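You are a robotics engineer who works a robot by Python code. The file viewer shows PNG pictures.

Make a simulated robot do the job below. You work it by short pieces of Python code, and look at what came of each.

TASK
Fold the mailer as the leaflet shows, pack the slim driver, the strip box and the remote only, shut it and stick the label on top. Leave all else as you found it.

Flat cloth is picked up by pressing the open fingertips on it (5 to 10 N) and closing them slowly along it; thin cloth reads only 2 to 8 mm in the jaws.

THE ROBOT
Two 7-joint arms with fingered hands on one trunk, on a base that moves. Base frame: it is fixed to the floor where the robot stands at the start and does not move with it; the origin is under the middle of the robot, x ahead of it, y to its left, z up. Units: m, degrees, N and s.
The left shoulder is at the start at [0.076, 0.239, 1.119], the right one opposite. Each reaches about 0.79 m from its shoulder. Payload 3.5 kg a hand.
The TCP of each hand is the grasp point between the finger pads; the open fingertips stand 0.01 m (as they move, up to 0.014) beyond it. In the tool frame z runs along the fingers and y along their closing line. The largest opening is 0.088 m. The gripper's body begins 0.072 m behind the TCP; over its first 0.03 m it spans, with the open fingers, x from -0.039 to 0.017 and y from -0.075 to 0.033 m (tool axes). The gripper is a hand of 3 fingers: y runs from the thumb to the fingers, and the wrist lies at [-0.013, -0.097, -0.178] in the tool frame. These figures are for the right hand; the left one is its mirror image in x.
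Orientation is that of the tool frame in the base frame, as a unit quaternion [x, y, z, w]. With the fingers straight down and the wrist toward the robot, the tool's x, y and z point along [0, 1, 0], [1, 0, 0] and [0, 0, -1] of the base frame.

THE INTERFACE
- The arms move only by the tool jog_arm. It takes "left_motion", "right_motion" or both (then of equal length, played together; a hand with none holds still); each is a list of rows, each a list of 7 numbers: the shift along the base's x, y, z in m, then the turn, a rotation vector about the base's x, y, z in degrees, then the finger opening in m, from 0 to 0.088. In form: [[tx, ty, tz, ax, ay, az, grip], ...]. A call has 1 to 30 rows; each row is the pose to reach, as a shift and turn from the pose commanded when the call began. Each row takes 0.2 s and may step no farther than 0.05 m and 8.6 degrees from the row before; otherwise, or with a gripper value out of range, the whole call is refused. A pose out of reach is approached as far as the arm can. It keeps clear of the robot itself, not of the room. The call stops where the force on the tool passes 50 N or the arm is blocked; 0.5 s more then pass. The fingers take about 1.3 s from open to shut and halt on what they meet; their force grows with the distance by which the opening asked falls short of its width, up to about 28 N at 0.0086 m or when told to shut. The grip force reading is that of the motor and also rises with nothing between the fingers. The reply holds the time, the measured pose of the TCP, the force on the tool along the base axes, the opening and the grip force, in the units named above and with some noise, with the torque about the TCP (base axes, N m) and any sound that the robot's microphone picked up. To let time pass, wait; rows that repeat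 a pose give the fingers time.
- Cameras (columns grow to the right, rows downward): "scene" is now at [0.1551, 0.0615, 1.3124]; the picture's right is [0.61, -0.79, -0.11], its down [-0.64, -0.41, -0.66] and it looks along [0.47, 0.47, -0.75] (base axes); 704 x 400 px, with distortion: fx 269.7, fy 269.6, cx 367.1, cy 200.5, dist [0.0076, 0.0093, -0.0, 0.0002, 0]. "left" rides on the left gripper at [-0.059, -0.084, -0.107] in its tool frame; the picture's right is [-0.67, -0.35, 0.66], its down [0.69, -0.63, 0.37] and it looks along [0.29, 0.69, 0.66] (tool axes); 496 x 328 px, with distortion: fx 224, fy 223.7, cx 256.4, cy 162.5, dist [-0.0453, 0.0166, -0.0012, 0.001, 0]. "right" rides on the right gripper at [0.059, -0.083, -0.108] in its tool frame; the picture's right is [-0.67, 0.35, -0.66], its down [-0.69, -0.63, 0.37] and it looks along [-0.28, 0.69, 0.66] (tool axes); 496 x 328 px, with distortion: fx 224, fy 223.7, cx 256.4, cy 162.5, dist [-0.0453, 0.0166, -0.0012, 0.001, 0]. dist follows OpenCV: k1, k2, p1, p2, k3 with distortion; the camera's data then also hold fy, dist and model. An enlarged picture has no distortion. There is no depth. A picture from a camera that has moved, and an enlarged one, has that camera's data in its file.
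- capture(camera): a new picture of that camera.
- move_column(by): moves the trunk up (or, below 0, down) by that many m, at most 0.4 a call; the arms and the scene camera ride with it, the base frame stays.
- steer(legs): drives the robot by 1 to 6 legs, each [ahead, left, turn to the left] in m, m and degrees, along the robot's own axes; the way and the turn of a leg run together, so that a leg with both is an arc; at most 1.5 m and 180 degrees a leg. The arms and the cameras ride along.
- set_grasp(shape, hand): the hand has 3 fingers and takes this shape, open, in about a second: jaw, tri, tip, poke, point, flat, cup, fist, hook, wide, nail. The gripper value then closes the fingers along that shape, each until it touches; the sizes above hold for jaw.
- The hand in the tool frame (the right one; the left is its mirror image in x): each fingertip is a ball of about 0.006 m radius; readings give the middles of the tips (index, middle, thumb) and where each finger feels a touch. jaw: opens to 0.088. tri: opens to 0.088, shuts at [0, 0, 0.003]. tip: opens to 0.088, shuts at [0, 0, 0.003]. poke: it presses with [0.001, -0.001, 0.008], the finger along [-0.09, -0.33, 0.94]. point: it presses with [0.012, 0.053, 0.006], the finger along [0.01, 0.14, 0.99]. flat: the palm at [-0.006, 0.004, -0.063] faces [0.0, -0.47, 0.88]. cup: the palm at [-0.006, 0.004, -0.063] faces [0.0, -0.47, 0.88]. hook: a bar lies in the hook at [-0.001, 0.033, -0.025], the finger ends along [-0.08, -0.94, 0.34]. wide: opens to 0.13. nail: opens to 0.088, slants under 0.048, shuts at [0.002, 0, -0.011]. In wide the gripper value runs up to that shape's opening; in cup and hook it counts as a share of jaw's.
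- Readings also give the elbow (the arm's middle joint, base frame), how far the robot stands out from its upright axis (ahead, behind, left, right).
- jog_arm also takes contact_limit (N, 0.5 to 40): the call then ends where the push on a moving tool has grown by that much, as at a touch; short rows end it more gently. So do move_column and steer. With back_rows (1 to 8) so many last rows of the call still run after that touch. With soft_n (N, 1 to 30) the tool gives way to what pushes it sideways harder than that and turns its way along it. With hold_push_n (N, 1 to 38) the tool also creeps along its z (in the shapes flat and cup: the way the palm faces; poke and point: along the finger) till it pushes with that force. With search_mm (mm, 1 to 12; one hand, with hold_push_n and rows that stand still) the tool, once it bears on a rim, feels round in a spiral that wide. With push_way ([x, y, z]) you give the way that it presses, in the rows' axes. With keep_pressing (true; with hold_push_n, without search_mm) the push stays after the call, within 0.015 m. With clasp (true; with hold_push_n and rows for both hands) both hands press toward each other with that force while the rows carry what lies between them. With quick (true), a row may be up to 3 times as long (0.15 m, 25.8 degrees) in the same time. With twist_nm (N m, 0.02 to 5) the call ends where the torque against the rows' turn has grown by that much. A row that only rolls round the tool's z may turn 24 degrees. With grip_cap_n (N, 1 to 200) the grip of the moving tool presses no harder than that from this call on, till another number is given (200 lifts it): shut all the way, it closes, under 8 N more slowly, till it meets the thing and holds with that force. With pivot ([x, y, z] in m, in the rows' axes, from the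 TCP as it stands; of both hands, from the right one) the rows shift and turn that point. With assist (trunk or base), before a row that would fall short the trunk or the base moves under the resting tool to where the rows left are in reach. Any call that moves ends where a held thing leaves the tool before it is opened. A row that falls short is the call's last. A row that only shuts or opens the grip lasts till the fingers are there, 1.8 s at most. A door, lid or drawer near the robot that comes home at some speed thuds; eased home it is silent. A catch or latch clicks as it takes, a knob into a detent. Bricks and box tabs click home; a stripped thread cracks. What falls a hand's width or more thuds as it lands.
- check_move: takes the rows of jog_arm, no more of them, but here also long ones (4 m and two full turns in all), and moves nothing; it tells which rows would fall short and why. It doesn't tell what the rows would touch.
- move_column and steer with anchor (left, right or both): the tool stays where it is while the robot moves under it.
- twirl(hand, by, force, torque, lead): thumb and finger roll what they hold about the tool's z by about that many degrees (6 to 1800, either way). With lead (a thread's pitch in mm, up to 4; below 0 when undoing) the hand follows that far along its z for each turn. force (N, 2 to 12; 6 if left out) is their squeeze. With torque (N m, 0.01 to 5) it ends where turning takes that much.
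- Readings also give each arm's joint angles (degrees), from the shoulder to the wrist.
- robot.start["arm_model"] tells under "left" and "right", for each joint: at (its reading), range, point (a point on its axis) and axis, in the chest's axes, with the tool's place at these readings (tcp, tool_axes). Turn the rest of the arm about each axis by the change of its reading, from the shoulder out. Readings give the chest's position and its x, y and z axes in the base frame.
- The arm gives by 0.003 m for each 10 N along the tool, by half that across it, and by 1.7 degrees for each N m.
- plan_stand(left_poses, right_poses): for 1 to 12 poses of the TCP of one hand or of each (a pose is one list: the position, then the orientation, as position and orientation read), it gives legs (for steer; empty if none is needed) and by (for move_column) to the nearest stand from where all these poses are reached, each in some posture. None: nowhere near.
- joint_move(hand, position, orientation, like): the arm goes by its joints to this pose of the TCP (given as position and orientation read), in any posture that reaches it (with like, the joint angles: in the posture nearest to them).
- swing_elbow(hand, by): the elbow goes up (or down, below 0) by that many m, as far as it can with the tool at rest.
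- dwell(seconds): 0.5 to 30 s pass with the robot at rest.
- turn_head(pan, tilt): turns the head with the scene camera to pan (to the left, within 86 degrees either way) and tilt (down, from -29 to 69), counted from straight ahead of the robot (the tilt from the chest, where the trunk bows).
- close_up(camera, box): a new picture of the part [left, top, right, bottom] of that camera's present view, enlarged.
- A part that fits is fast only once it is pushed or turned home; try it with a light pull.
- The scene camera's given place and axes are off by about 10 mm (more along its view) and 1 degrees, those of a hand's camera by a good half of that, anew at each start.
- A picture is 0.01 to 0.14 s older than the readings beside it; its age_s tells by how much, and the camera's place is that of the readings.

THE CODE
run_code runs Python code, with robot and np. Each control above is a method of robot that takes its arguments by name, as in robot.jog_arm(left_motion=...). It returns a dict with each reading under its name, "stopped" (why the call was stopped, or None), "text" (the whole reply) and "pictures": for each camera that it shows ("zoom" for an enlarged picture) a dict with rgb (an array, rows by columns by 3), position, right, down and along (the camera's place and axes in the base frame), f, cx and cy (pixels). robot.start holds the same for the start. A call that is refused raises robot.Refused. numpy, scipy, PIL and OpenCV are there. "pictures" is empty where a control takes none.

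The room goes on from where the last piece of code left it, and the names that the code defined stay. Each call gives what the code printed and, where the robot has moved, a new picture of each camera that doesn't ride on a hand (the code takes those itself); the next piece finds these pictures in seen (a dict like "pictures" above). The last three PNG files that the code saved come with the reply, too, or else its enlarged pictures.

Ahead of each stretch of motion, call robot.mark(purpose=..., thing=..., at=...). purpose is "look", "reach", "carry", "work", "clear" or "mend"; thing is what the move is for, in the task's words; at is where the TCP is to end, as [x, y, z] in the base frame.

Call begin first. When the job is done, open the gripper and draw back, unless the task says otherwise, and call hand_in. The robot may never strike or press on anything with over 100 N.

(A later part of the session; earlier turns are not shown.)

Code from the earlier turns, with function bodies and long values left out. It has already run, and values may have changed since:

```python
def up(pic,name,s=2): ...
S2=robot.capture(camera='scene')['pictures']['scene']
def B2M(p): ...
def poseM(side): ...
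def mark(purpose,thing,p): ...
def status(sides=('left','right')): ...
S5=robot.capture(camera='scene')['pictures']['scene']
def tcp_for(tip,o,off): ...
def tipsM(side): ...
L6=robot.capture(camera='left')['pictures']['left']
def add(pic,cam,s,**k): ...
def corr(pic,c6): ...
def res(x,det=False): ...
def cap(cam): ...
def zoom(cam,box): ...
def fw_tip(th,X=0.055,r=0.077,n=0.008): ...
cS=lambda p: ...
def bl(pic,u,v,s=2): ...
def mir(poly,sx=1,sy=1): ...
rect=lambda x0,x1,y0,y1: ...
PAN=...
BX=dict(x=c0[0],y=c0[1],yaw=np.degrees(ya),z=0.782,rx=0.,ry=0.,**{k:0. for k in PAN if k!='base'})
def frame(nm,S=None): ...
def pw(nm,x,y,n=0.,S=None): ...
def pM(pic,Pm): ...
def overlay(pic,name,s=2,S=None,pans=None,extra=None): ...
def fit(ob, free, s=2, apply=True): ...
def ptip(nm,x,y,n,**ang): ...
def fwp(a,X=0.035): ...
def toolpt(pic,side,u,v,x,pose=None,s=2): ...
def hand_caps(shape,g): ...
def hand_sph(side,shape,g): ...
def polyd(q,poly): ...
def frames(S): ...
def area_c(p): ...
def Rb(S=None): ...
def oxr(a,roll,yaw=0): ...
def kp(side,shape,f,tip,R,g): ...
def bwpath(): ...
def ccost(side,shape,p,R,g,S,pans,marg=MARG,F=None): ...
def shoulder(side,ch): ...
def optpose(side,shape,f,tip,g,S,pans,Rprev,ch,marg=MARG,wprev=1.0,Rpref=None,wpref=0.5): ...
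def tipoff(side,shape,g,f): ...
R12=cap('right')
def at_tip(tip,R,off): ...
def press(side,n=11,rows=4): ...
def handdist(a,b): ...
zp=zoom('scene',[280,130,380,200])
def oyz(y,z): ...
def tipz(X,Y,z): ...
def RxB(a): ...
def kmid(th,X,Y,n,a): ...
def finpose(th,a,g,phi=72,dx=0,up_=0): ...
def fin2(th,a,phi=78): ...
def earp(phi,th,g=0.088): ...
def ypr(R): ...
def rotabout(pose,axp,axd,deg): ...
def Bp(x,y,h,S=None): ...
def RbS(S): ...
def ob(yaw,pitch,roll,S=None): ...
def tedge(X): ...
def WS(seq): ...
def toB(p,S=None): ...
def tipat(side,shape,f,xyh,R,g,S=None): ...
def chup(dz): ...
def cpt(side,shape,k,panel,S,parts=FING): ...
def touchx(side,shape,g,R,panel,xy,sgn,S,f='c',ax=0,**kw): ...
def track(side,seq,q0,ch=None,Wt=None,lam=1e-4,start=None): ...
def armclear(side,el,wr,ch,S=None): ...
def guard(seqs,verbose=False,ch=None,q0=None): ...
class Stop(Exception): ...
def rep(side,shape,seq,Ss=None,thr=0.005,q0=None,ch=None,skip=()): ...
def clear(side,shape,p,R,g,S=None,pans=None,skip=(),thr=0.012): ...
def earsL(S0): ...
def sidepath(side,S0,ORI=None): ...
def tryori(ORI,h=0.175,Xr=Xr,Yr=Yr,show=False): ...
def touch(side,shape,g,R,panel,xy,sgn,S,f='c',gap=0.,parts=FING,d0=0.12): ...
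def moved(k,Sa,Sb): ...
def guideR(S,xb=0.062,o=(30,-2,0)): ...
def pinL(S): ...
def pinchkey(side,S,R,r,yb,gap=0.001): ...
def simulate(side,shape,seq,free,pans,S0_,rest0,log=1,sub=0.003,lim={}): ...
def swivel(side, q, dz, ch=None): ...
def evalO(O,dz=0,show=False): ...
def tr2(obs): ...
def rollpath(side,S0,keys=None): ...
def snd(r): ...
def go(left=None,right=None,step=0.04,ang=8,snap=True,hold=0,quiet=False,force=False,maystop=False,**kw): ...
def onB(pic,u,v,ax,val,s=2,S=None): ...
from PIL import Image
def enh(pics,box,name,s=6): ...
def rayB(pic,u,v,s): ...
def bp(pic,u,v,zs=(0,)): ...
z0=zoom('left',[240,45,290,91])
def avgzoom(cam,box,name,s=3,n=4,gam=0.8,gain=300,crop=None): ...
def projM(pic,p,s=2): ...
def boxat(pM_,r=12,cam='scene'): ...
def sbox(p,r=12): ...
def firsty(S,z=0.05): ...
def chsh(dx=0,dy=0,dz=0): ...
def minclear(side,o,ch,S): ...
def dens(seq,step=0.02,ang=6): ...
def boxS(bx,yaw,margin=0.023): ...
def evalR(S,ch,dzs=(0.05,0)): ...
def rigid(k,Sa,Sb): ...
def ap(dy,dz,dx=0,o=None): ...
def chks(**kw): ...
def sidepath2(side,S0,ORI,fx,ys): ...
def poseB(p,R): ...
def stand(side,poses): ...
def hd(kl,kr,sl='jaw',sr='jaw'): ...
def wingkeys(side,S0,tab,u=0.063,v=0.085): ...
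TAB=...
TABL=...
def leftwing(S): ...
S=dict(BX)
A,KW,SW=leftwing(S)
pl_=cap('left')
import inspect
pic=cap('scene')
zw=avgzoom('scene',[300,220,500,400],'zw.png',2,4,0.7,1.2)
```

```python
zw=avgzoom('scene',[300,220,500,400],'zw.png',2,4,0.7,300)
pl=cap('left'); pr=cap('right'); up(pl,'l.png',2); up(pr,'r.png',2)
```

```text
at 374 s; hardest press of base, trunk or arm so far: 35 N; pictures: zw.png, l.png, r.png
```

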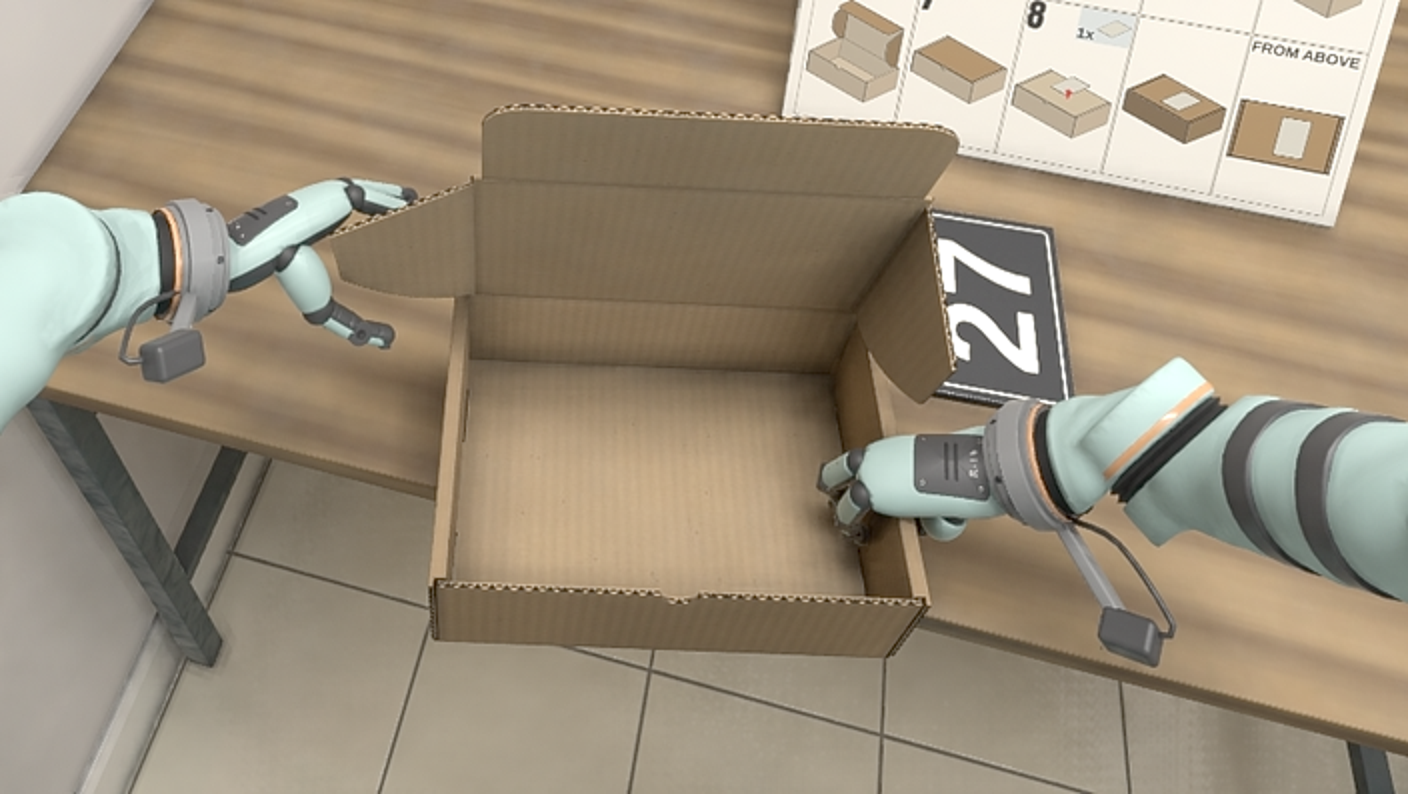

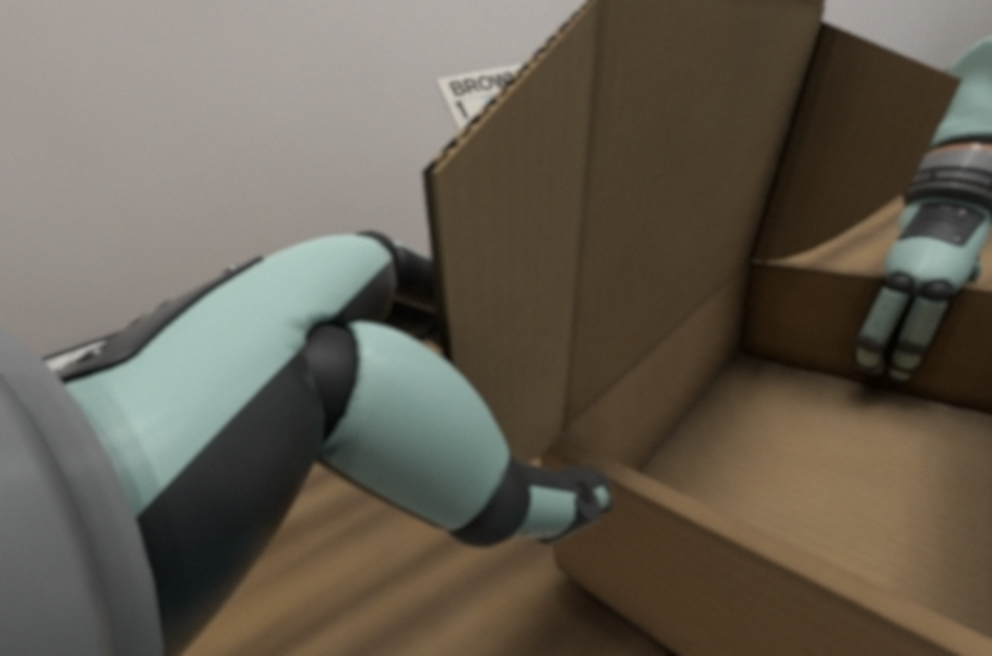

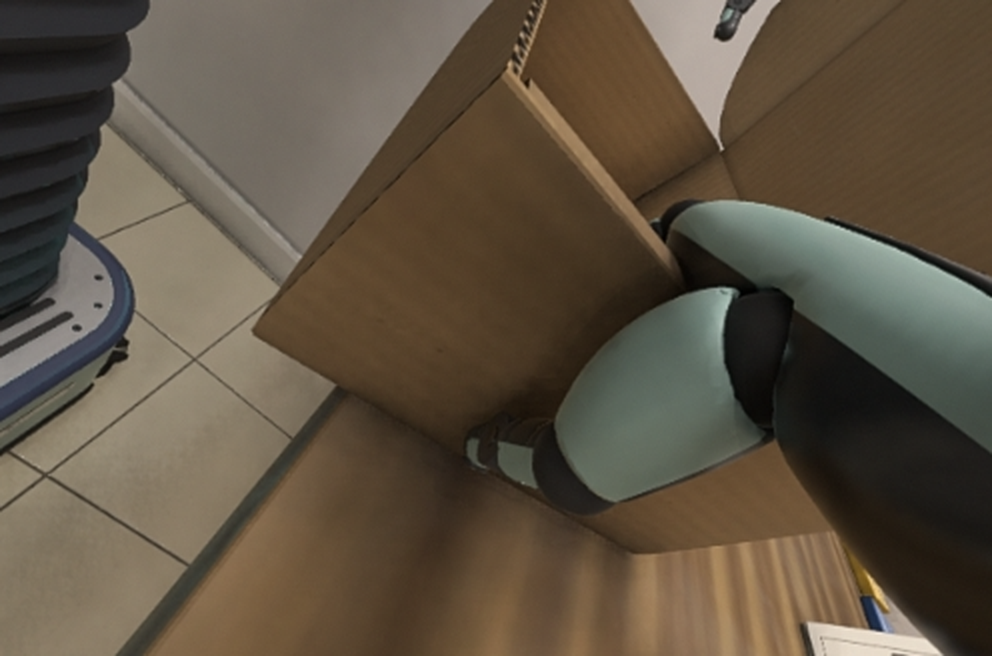

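```python
BX.update(yaw=10,y=-0.125,lid=10,wL=25)
OB=[(zw,'fw',(-0.13,-0.1735),(438,582)),(zw,'fw',(0.13,-0.1735),(924,603)),(zw,'fw',(-0.011,-0.1735),(659,594)),(zw,'fw',(0.011,-0.1735),(701,596)),
(zw,'base',(-0.1345,-0.0878),(433,638)),(zw,'base',(0.1345,-0.0878),(887,657)),(zw,'tuck',(-0.117,0.343),(483,178)),(zw,'tuck',(0.117,0.343),(925,200)),
(zw,'wL',(-0.2,0.309),(333,236)),(zw,'wL',(-0.2,0.248),(340,278)),(zw,'wR',(0.2,0.309),(955,370)),(zw,'wR',(0.2,0.248),(920,402)),
(zw,'base',(-0.1253,0.0865),(469,359)),(zw,'base',(0.1253,0.0865),(833,374))]
fit(OB,['x','y','yaw','lid','wL','wR','fw'])
overlay(zw,'o.png',2); overlay(pl,'ol.png',2); overlay(pr,'or.png',2)
print(toB(poseM('right')[0]), tipsM('right'), [toB(t) for t in tipsM('right')])
```

```text
{'x': 0.1856, 'y': -0.1195, 'yaw': 10.3945, 'lid': 11.063, 'wL': 14.1167, 'wR': 80.2814, 'fw': 90.4378} res mm [ 0.3  0.7 -3.2  1.2 -1.3 -0.6 -2.1 -0.7  5.2 -0.7  7.4  1.  -5.8  4.
 -9.2  0.3 -2.3  0.8  3.5 -0.8 -2.7 -1.7  1.6 -1.6  9.9  0.6  6.8  0.1]
[ 0.1206 -0.0213  0.022 ] [[ 0.3058 -0.1232  0.8037]
 [ 0.3026 -0.1079  0.805 ]
 [ 0.3214 -0.1148  0.7994]] [array([ 0.1175, -0.0254,  0.0217]), array([ 0.1172, -0.0098,  0.023 ]), array([ 0.1345, -0.0199,  0.0174])]
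at 374 s; hardest press of base, trunk or arm so far: 35 N; pictures: o.png, ol.png, or.png
```

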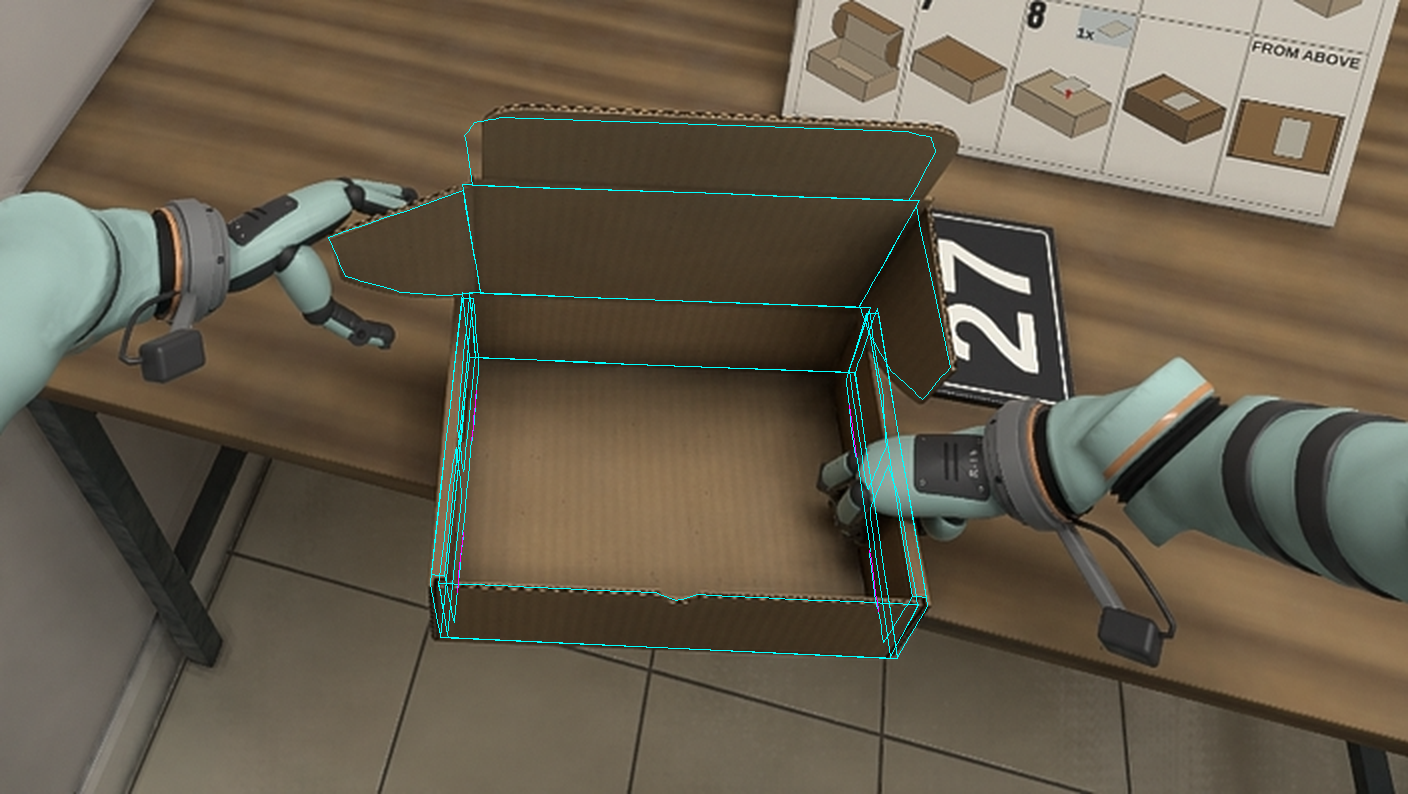

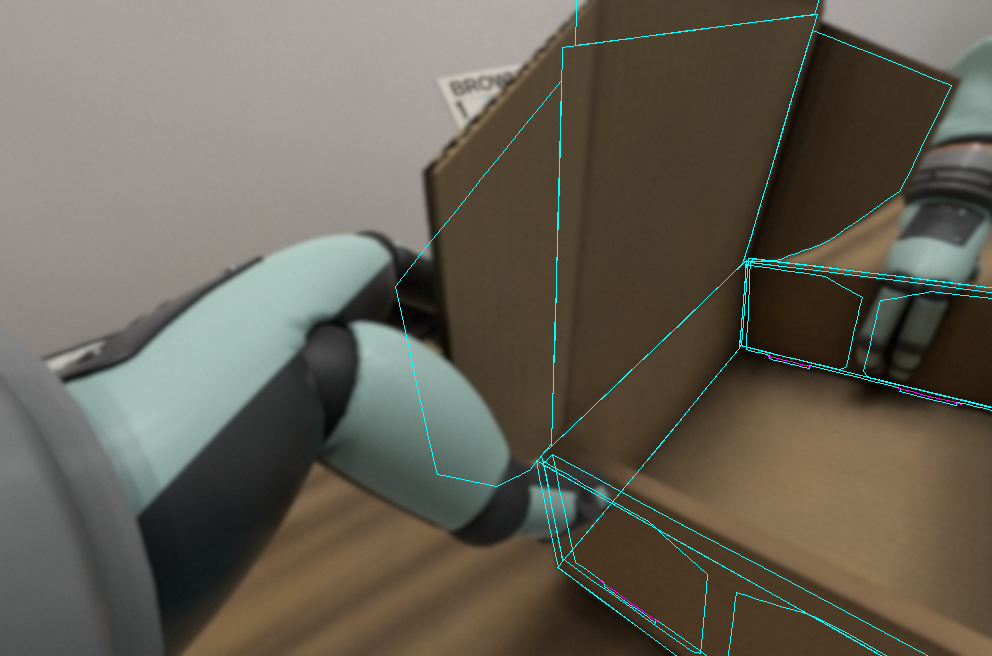

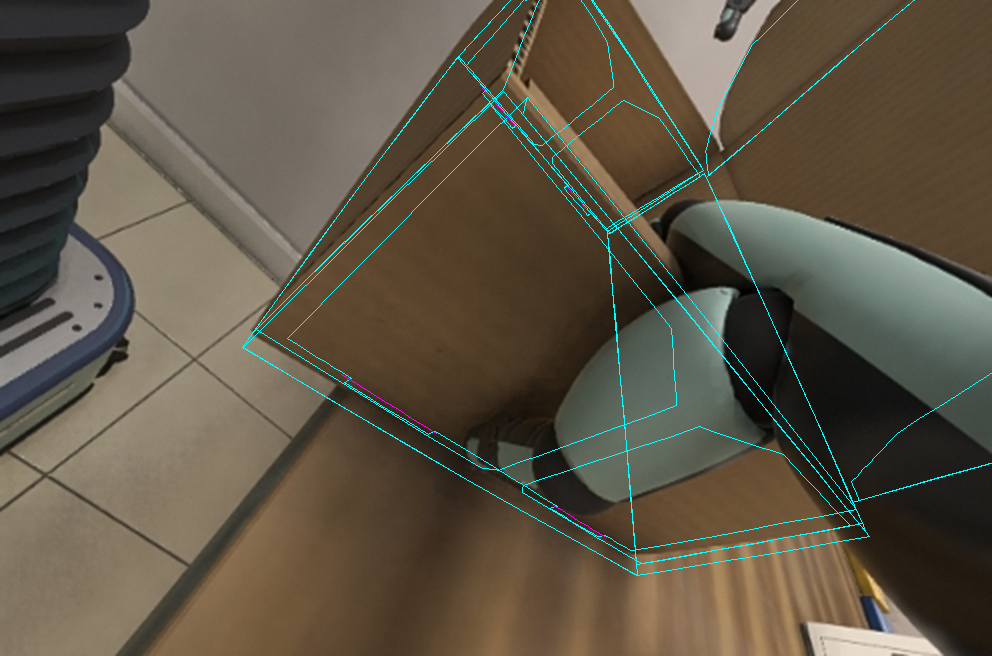

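```python
OB2=OB+[(pl,'wL',(-0.2,0.309),(430,173)),(pl,'bw',(-0.1227,0.174),(563,428)),(pl,'bw',(0.1253,0.174),(752,262)),(pl,'base',(0.1253,0.0865),(741,355)),(pl,'wR',(0.1227,0.335),(824,23)),(pl,'wR',(0.2,0.309),(957,80)),(pl,'base',(-0.1345,0.0878),(556,556)),
(pr,'base',(0.1345,-0.0878),(254,332)),(pr,'sR',(0.2212,-0.0875),(505,73)),(pr,'base',(0.1345,0.0878),(634,553)),(pr,'bw',(-0.1253,0.174),(721,150))]
fit(OB2,['x','y','z','yaw','rx','ry','lid','wL','wR','fw','tuck'])
overlay(zw,'o.png',2); overlay(pl,'ol.png',2); overlay(pr,'or.png',2)
for x in (-.1345,.1345):
    for y in (-.0878,.0878): print(Bp(x,y,0).round(4))
print([toB(t) for t in tipsM('right')])
```

```text
{'x': 0.1808, 'y': -0.1252, 'z': 0.7918, 'yaw': 11.6569, 'rx': 0.2716, 'ry': 3.2781, 'lid': 10.7494, 'wL': 16.4983, 'wR': 83.7474, 'fw': 91.8342, 'tuck': 0.0565} res mm [-0.2  1.  -1.8  0.7  0.7 -0.6  0.  -0.8 -1.4  2.5  3.2  2.6  0.7  0.5
 -0.2  0.7 -0.2  0.1  1.9 -0.8  0.  -0.1  0.2  0.1  0.3 -1.2 -1.1  0.3
  0.6 -0.7 -3.2  0.7 -5.4 -0.9 -3.1 -1.9 -3.1  0.4  2.3 -0.1  0.2  6.2
 -2.1 -1.  -0.7  0.   2.1  0.6  1.4  2. ]
[ 0.067  -0.2383  0.7991]
[ 0.0316 -0.0663  0.7999]
[ 0.3301 -0.1841  0.7837]
[ 0.2946 -0.0121  0.7845]
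[array([ 0.1219, -0.0232,  0.019 ]), array([ 0.1218, -0.0076,  0.0202]), array([ 0.1391, -0.0181,  0.0157])]
at 374 s; hardest press of base, trunk or arm so far: 35 N; pictures: o.png, ol.png, or.png
```

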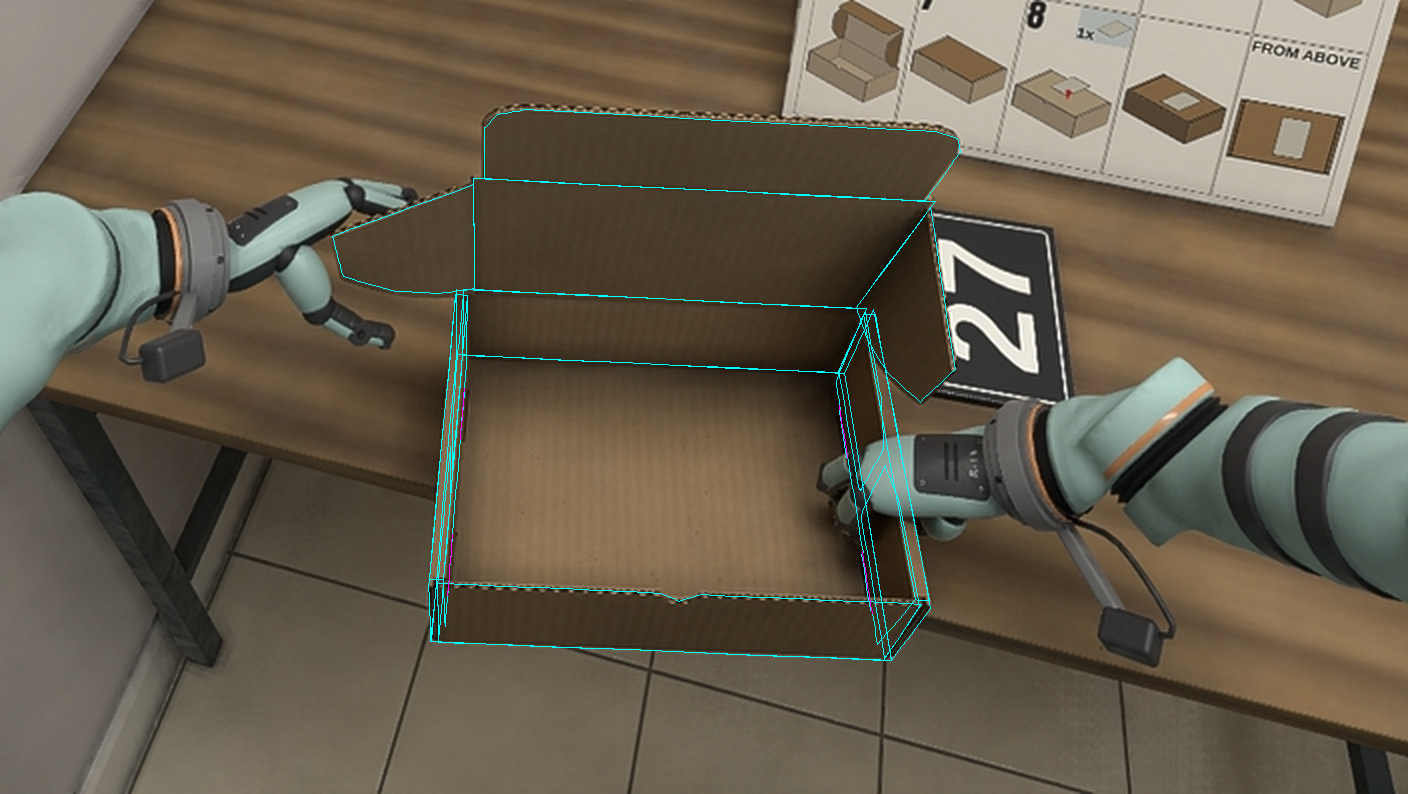

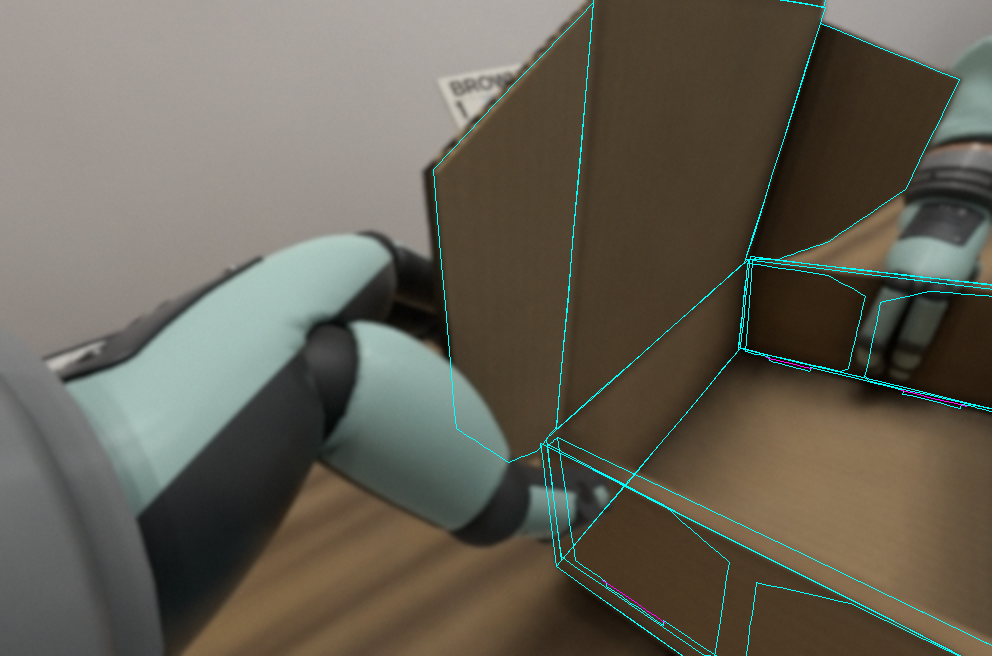

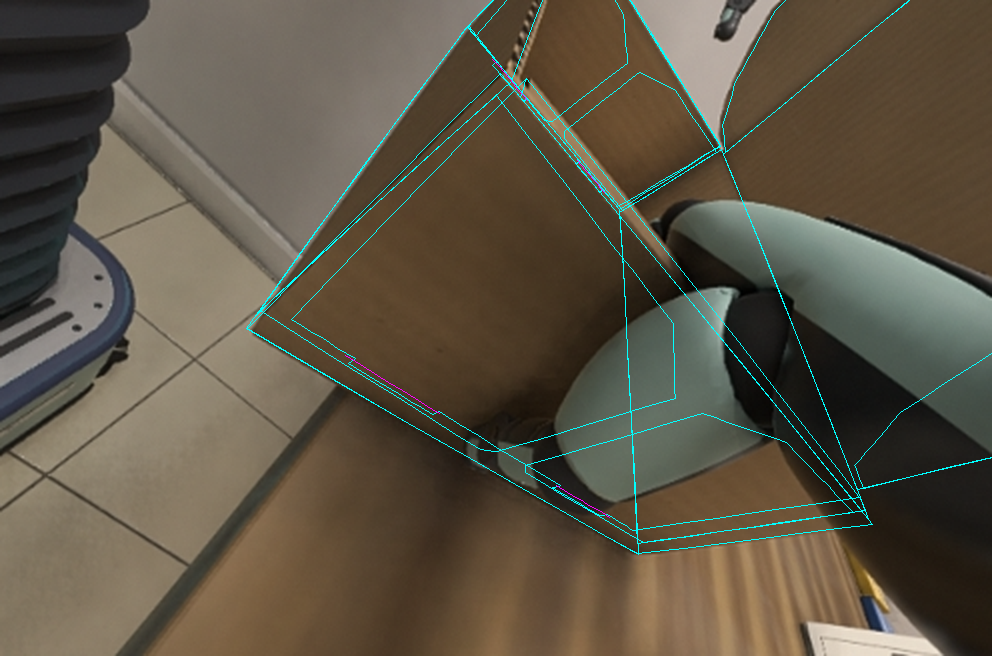

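```python
names=[k for k,v in globals().items() if isinstance(v,dict) and 'rgb' in v]
for k in names:
    v=globals()[k]
    try: print(k,np.asarray(v['rgb']).shape,B2M(np.array(v['position'])).round(2),(B2M(np.array(v['position'])+np.array(v['along']))-B2M(np.array(v['position']))).round(2),round(v['f']))
    except Exception as e: print(k,e)
up(robot.start['pictures']['scene'],'st.png',2)
import os; print(sorted(os.listdir('.'))[:200])
```

```text
z2 (397, 704, 3) [ 0.19 -0.45  1.58] [-0.16  0.72 -0.67] 3833
L0 (328, 496, 3) [-0.07 -0.27  1.01] [ 0.04  0.75 -0.66] 224
S2 (400, 704, 3) [ 0.27 -0.64  1.33] [ 0.73 -0.36 -0.58] 270
zb (397, 704, 3) [ 0.19 -0.44  1.5 ] [-0.16  0.71 -0.68] 2143
zm (397, 704, 3) [ 0.16 -0.51  1.31] [-0.22  0.63 -0.75] 973
zR (397, 704, 3) [ 0.16 -0.51  1.31] [-0.22  0.63 -0.75] 972
zL (397, 704, 3) [ 0.16 -0.51  1.31] [-0.22  0.63 -0.75] 972
zB (397, 704, 3) [ 0.16 -0.51  1.31] [-0.22  0.63 -0.75] 1129
S3 (400, 704, 3) [ 0.18 -0.55  1.4 ] [ 0.15  0.67 -0.73] 270
q2 (397, 704, 3) [ 0.19 -0.44  1.5 ] [-0.16  0.71 -0.68] 3856
zw (397, 704, 3) [ 0.19 -0.45  1.58] [-0.16  0.72 -0.67] 599
S4 (400, 704, 3) [ 0.24 -0.38  1.4 ] [ 0.15  0.67 -0.73] 270
z4 (397, 704, 3) [ 0.19 -0.44  1.5 ] [-0.16  0.71 -0.68] 4266
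S5 (400, 704, 3) [ 0.11 -0.36  1.4 ] [-0.15  0.67 -0.73] 270
R5 (328, 496, 3) [ 0.11 -0.28  0.95] [-0.19  0.9  -0.38] 224
L5 (328, 496, 3) [-0.05 -0.12  1.01] [ 0.04  0.75 -0.66] 224
z5 (397, 704, 3) [ 0.11 -0.36  1.4 ] [-0.15  0.67 -0.73] 731
R6 (328, 496, 3) [ 0.06 -0.31  0.89] [-0.11  0.92 -0.39] 224
L6 (328, 496, 3) [-0.04 -0.04  0.92] [-0.01  0.64 -0.77] 224
S6 (400, 704, 3) [ 0.11 -0.36  1.4 ] [-0.15  0.67 -0.73] 270
R7 (328, 496, 3) [ 0.04 -0.28  0.83] [-0.12  0.96 -0.24] 224
R8 (328, 496, 3) [ 0.03 -0.15  0.94] [-0.01  0.73 -0.69] 224
z8 (397, 704, 3) [ 0.11 -0.37  1.4 ] [-0.16  0.67 -0.73] 731
R9 (328, 496, 3) [ 0.03 -0.2   0.93] [-0.04  0.79 -0.61] 224
z9 (397, 704, 3) [ 0.11 -0.37  1.4 ] [-0.16  0.67 -0.73] 731
R10 (328, 496, 3) [-0.01 -0.09  0.94] [ 0.06  0.58 -0.81] 224
z10 (397, 704, 3) [ 0.11 -0.37  1.4 ] [-0.16  0.67 -0.73] 731
R11 (328, 496, 3) [ 0.01 -0.17  0.94] [-0.02  0.75 -0.66] 224
z11 (397, 704, 3) [ 0.11 -0.37  1.4 ] [-0.16  0.67 -0.73] 731
S11 (400, 704, 3) [ 0.11 -0.37  1.4 ] [-0.16  0.67 -0.73] 270
L11 (328, 496, 3) [-0.04 -0.04  0.92] [-0.01  0.65 -0.76] 224
cs0 (400, 704, 3) [ 0.16 -0.51  1.31] [-0.23  0.62 -0.75] 270
cs3 (400, 704, 3) [ 0.18 -0.56  1.4 ] [ 0.14  0.67 -0.73] 270
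cs5 (400, 704, 3) [ 0.11 -0.36  1.4 ] [-0.16  0.67 -0.73] 270
pr (328, 496, 3) [ 0.4  -0.18  0.89] [-0.79  0.33 -0.52] 224
pl (328, 496, 3) [-0.04 -0.19  1.03] [ 0.44  0.76 -0.47] 224
R12 (328, 496, 3) [0.11 0.11 0.98] [ 0.27  0.46 -0.85] 224
z12 (397, 704, 3) [ 0.11 -0.28  1.4 ] [-0.16  0.66 -0.73] 671
R13 (328, 496, 3) [0.12 0.11 0.91] [ 0.28  0.39 -0.88] 224
R14 (328, 496, 3) [0.11 0.11 0.92] [ 0.28  0.38 -0.88] 224
z14 (397, 704, 3) [ 0.11 -0.28  1.4 ] [-0.16  0.67 -0.73] 671
R15 (328, 496, 3) [0.19 0.15 0.96] [-0.11  0.17 -0.98] 224
z15 (397, 704, 3) [ 0.11 -0.28  1.4 ] [-0.16  0.67 -0.73] 596
L15 (328, 496, 3) [ 0.15 -0.17  0.99] [-0.2   0.72 -0.66] 224
R16 (328, 496, 3) [0.19 0.15 0.95] [-0.46  0.16 -0.87] 224
z16 (397, 704, 3) [ 0.11 -0.28  1.4 ] [-0.16  0.67 -0.73] 596
R17 (328, 496, 3) [0.18 0.17 0.96] [-0.42  0.07 -0.9 ] 224
z17 (397, 704, 3) [ 0.11 -0.28  1.4 ] [-0.16  0.67 -0.73] 596
zp (397, 704, 3) [ 0.11 -0.28  1.4 ] [-0.16  0.67 -0.73] 1529
zq (397, 704, 3) [ 0.19 -0.45  1.58] [-0.16  0.72 -0.67] 1674
z18 (397, 704, 3) [ 0.11 -0.28  1.4 ] [-0.16  0.67 -0.73] 596
R18 (328, 496, 3) [0.2  0.17 0.96] [-0.42  0.1  -0.9 ] 224
z19 (397, 704, 3) [ 0.11 -0.28  1.4 ] [-0.16  0.67 -0.73] 536
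R19 (328, 496, 3) [0.2  0.16 0.96] [-0.42  0.11 -0.9 ] 224
L19 (328, 496, 3) [ 0.04 -0.1   0.93] [ 0.03  0.63 -0.77] 224
z20 (397, 704, 3) [ 0.11 -0.28  1.4 ] [-0.16  0.67 -0.73] 536
L20 (328, 496, 3) [ 0.13 -0.14  0.95] [-0.2   0.69 -0.7 ] 224
z21 (397, 704, 3) [ 0.11 -0.28  1.4 ] [-0.16  0.67 -0.73] 536
R21 (328, 496, 3) [0.23 0.15 1.02] [-0.31  0.12 -0.94] 224
z22 (397, 704, 3) [ 0.11 -0.28  1.4 ] [-0.16  0.67 -0.73] 536
R22 (328, 496, 3) [0.23 0.2  0.94] [-0.61 -0.15 -0.78] 224
z23 (397, 704, 3) [ 0.11 -0.28  1.4 ] [-0.16  0.67 -0.73] 511
L23 (328, 496, 3) [ 0.04 -0.11  1.  ] [ 0.04  0.64 -0.77] 224
R23 (328, 496, 3) [0.23 0.2  0.94] [-0.61 -0.15 -0.78] 224
z24 (397, 704, 3) [ 0.11 -0.28  1.4 ] [-0.16  0.67 -0.73] 511
R24 (328, 496, 3) [0.23 0.2  0.94] [-0.61 -0.15 -0.78] 224
z25 (397, 704, 3) [ 0.11 -0.28  1.4 ] [-0.16  0.67 -0.73] 487
R25 (328, 496, 3) [0.22 0.13 0.99] [-0.59  0.11 -0.8 ] 224
R26 (328, 496, 3) [0.25 0.07 0.9 ] [-0.83  0.42 -0.36] 224
z26 (397, 704, 3) [ 0.11 -0.28  1.4 ] [-0.16  0.67 -0.73] 670
z27 (397, 704, 3) [ 0.11 -0.28  1.4 ] [-0.16  0.67 -0.73] 487
R27 (328, 496, 3) [0.22 0.   0.89] [-0.82  0.52 -0.22] 224
z27b (397, 704, 3) [ 0.11 -0.28  1.4 ] [-0.16  0.67 -0.73] 634
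z28 (397, 704, 3) [ 0.11 -0.28  1.4 ] [-0.16  0.67 -0.73] 487
R28 (328, 496, 3) [ 0.21 -0.06  0.86] [-0.81  0.58 -0.03] 224
R29 (328, 496, 3) [ 0.21 -0.09  0.84] [-0.81  0.59 -0.  ] 224
z30 (397, 704, 3) [ 0.11 -0.28  1.4 ] [-0.16  0.67 -0.73] 429
z31 (397, 704, 3) [ 0.11 -0.28  1.4 ] [-0.16  0.67 -0.73] 825
R31 (328, 496, 3) [0.32 0.01 0.83] [-0.81  0.57 -0.12] 224
z32 (397, 704, 3) [ 0.11 -0.28  1.4 ] [-0.16  0.67 -0.73] 429
R32 (328, 496, 3) [ 0.36 -0.03  0.87] [-0.81  0.57 -0.12] 224
l (328, 496, 3) [ 0.05 -0.18  0.9 ] [ 0.82  0.26 -0.5 ] 224
pc (328, 496, 3) [0.12 0.11 0.91] [ 0.28  0.39 -0.88] 224
pl_ (328, 496, 3) [-0.04 -0.19  1.03] [ 0.44  0.76 -0.47] 224
z1 (397, 704, 3) [ 0.19 -0.45  1.58] [-0.16  0.73 -0.67] 2112
za (397, 704, 3) [ 0.19 -0.44  1.5 ] [-0.16  0.71 -0.68] 2154
zc (397, 704, 3) [ 0.19 -0.44  1.5 ] [-0.16  0.71 -0.68] 4266
q1 (397, 704, 3) [ 0.19 -0.44  1.5 ] [-0.16  0.71 -0.68] 3833
pr_ (328, 496, 3) [ 0.29 -0.22  0.98] [-0.67  0.53 -0.52] 224
z3 (397, 704, 3) [ 0.19 -0.44  1.5 ] [-0.16  0.71 -0.68] 2143
rr (328, 496, 3) [ 0.31 -0.16  0.89] [ 0.16  0.74 -0.66] 224
ps (400, 704, 3) [ 0.19 -0.44  1.5 ] [-0.16  0.71 -0.68] 270
zs (397, 704, 3) [ 0.19 -0.44  1.5 ] [-0.16  0.71 -0.68] 3584
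zd (397, 704, 3) [ 0.19 -0.44  1.5 ] [-0.16  0.71 -0.68] 3090
z0 (324, 496, 3) [ 0.05 -0.18  0.9 ] [ 0.82  0.26 -0.5 ] 1544
zf (397, 704, 3) [ 0.19 -0.44  1.5 ] [-0.16  0.71 -0.68] 4266
zk (397, 704, 3) [ 0.19 -0.44  1.5 ] [-0.16  0.71 -0.68] 4266
zl2 (324, 496, 3) [ 0.05 -0.18  0.9 ] [ 0.83  0.26 -0.5 ] 2532
pic (400, 704, 3) [ 0.19 -0.45  1.58] [-0.16  0.72 -0.67] 270
q3 (397, 704, 3) [ 0.19 -0.44  1.5 ] [-0.16  0.71 -0.68] 3833
q4 (397, 704, 3) [ 0.19 -0.44  1.5 ] [-0.16  0.71 -0.68] 3356
q5 (324, 496, 3) [ 0.05 -0.18  0.9 ] [ 0.83  0.26 -0.5 ] 929
q6 (324, 496, 3) [ 0.3  -0.26  0.95] [ 0.19  0.72 -0.67] 339
zk2 (397, 704, 3) [ 0.19 -0.44  1.5 ] [-0.16  0.71 -0.68] 4266
zr (324, 496, 3) [ 0.29 -0.19  1.03] [-0.27  0.78 -0.56] 1602
['.link', '.mark', '.new', '.shown', 'a.png', 'b.png', 'box.png', 'c.png', 'c0.png', 'c1.png', 'c2.png', 'e1.png', 'e2.png', 'e3.png', 'l.png', 'l0.png', 'l1.png', 'l2.png', 'leaf.png', 'now.json', 'o.png', 'ol.png', 'or.png', 'pics', 'printed.txt', 'r.png', 's.png', 's1.png', 'st.png', 'z.png', 'z0.png', 'z1.png', 'z1raw.png', 'z2.png', 'z2a.png', 'z3.png', 'z4.png', 'za.png', 'zb.png', 'zc.png', 'zl.png', 'zw.png']
at 374 s; hardest press of base, trunk or arm so far: 35 N; pictures: st.png
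```

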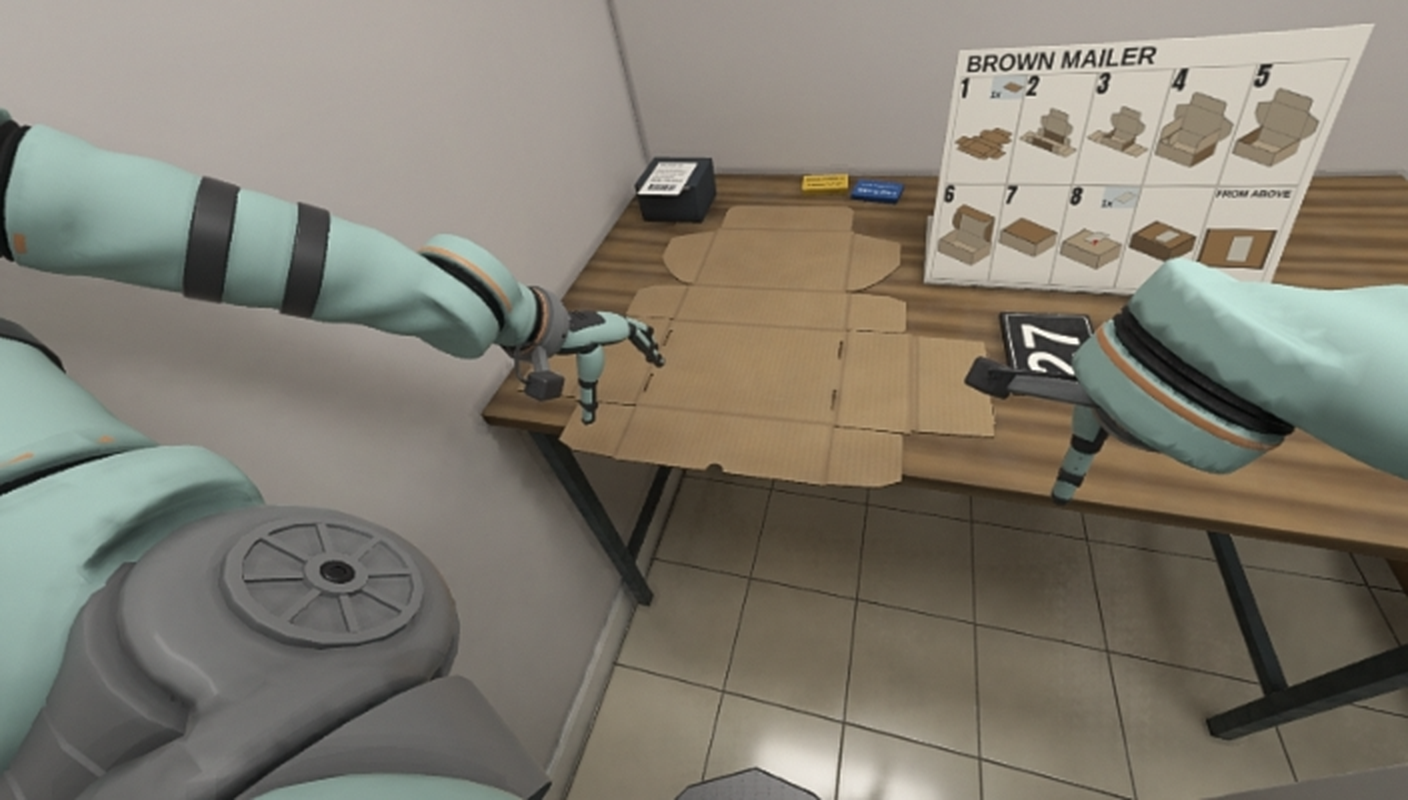

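```python
up(S2,'a.png',2); up(zp,'b.png',2); up(S5,'c.png',2)
```

```text
at 374 s; hardest press of base, trunk or arm so far: 35 N; pictures: a.png, b.png, c.png
```

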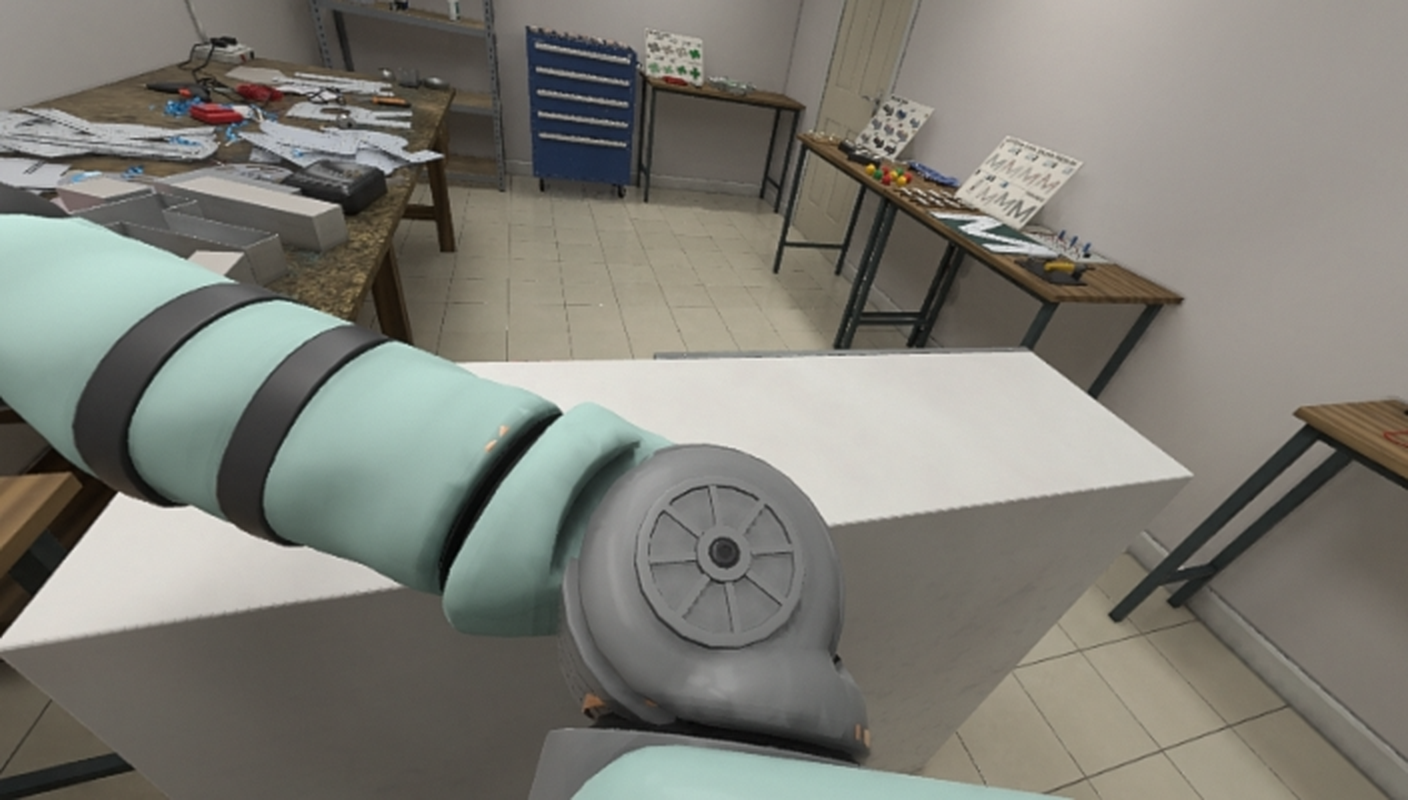

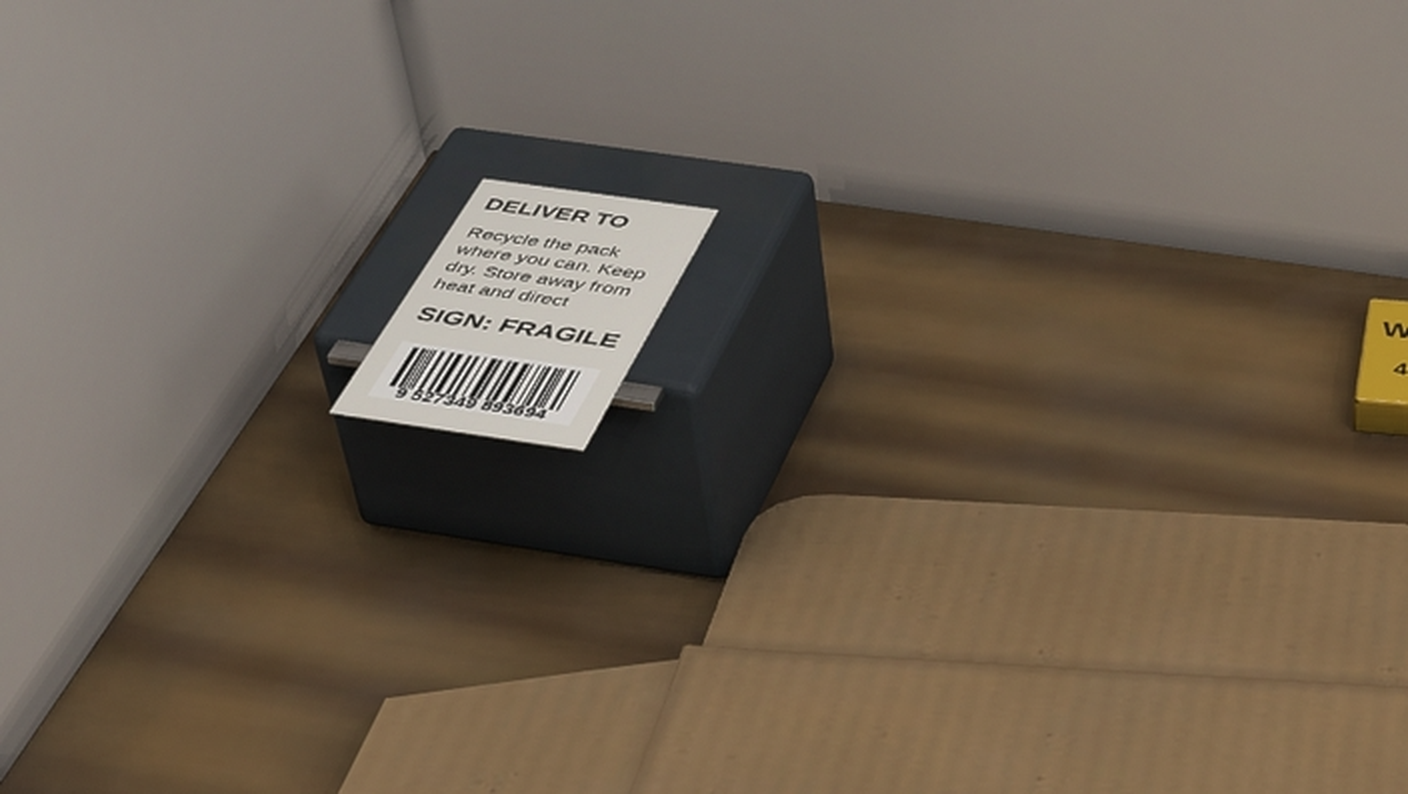

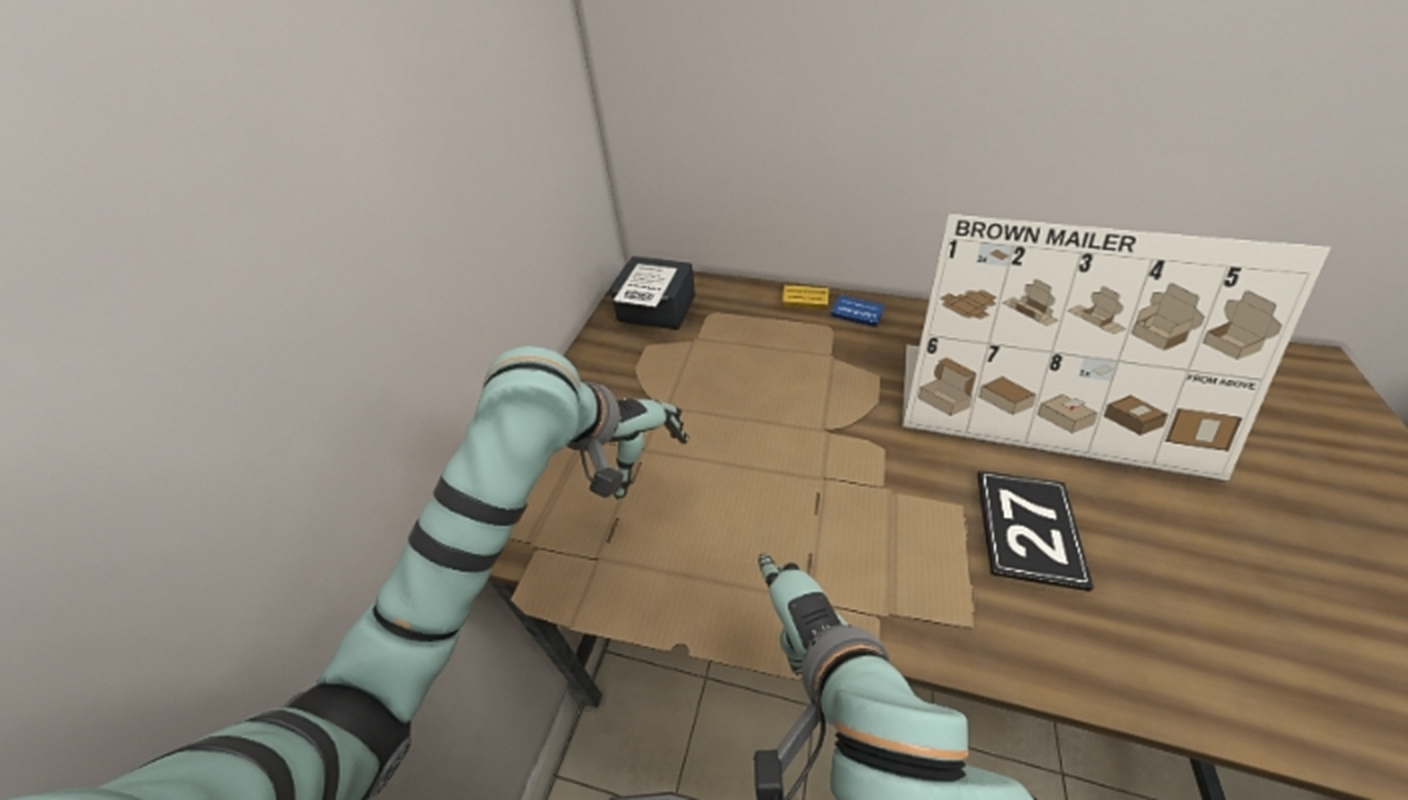

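```python
def gam(pic,name,s=2,g=0.6):
    a=np.clip((np.asarray(pic['rgb'])/255.)**g*280,0,255).astype('uint8'); Image.fromarray(a).resize((a.shape[1]*s,a.shape[0]*s),Image.LANCZOS).save(name)
gam(R12,'a.png',3); gam(L6,'b.png',3); gam(z0,'c.png',2)
```

```text
at 374 s; hardest press of base, trunk or arm so far: 35 N; pictures: a.png, b.png, c.png
```

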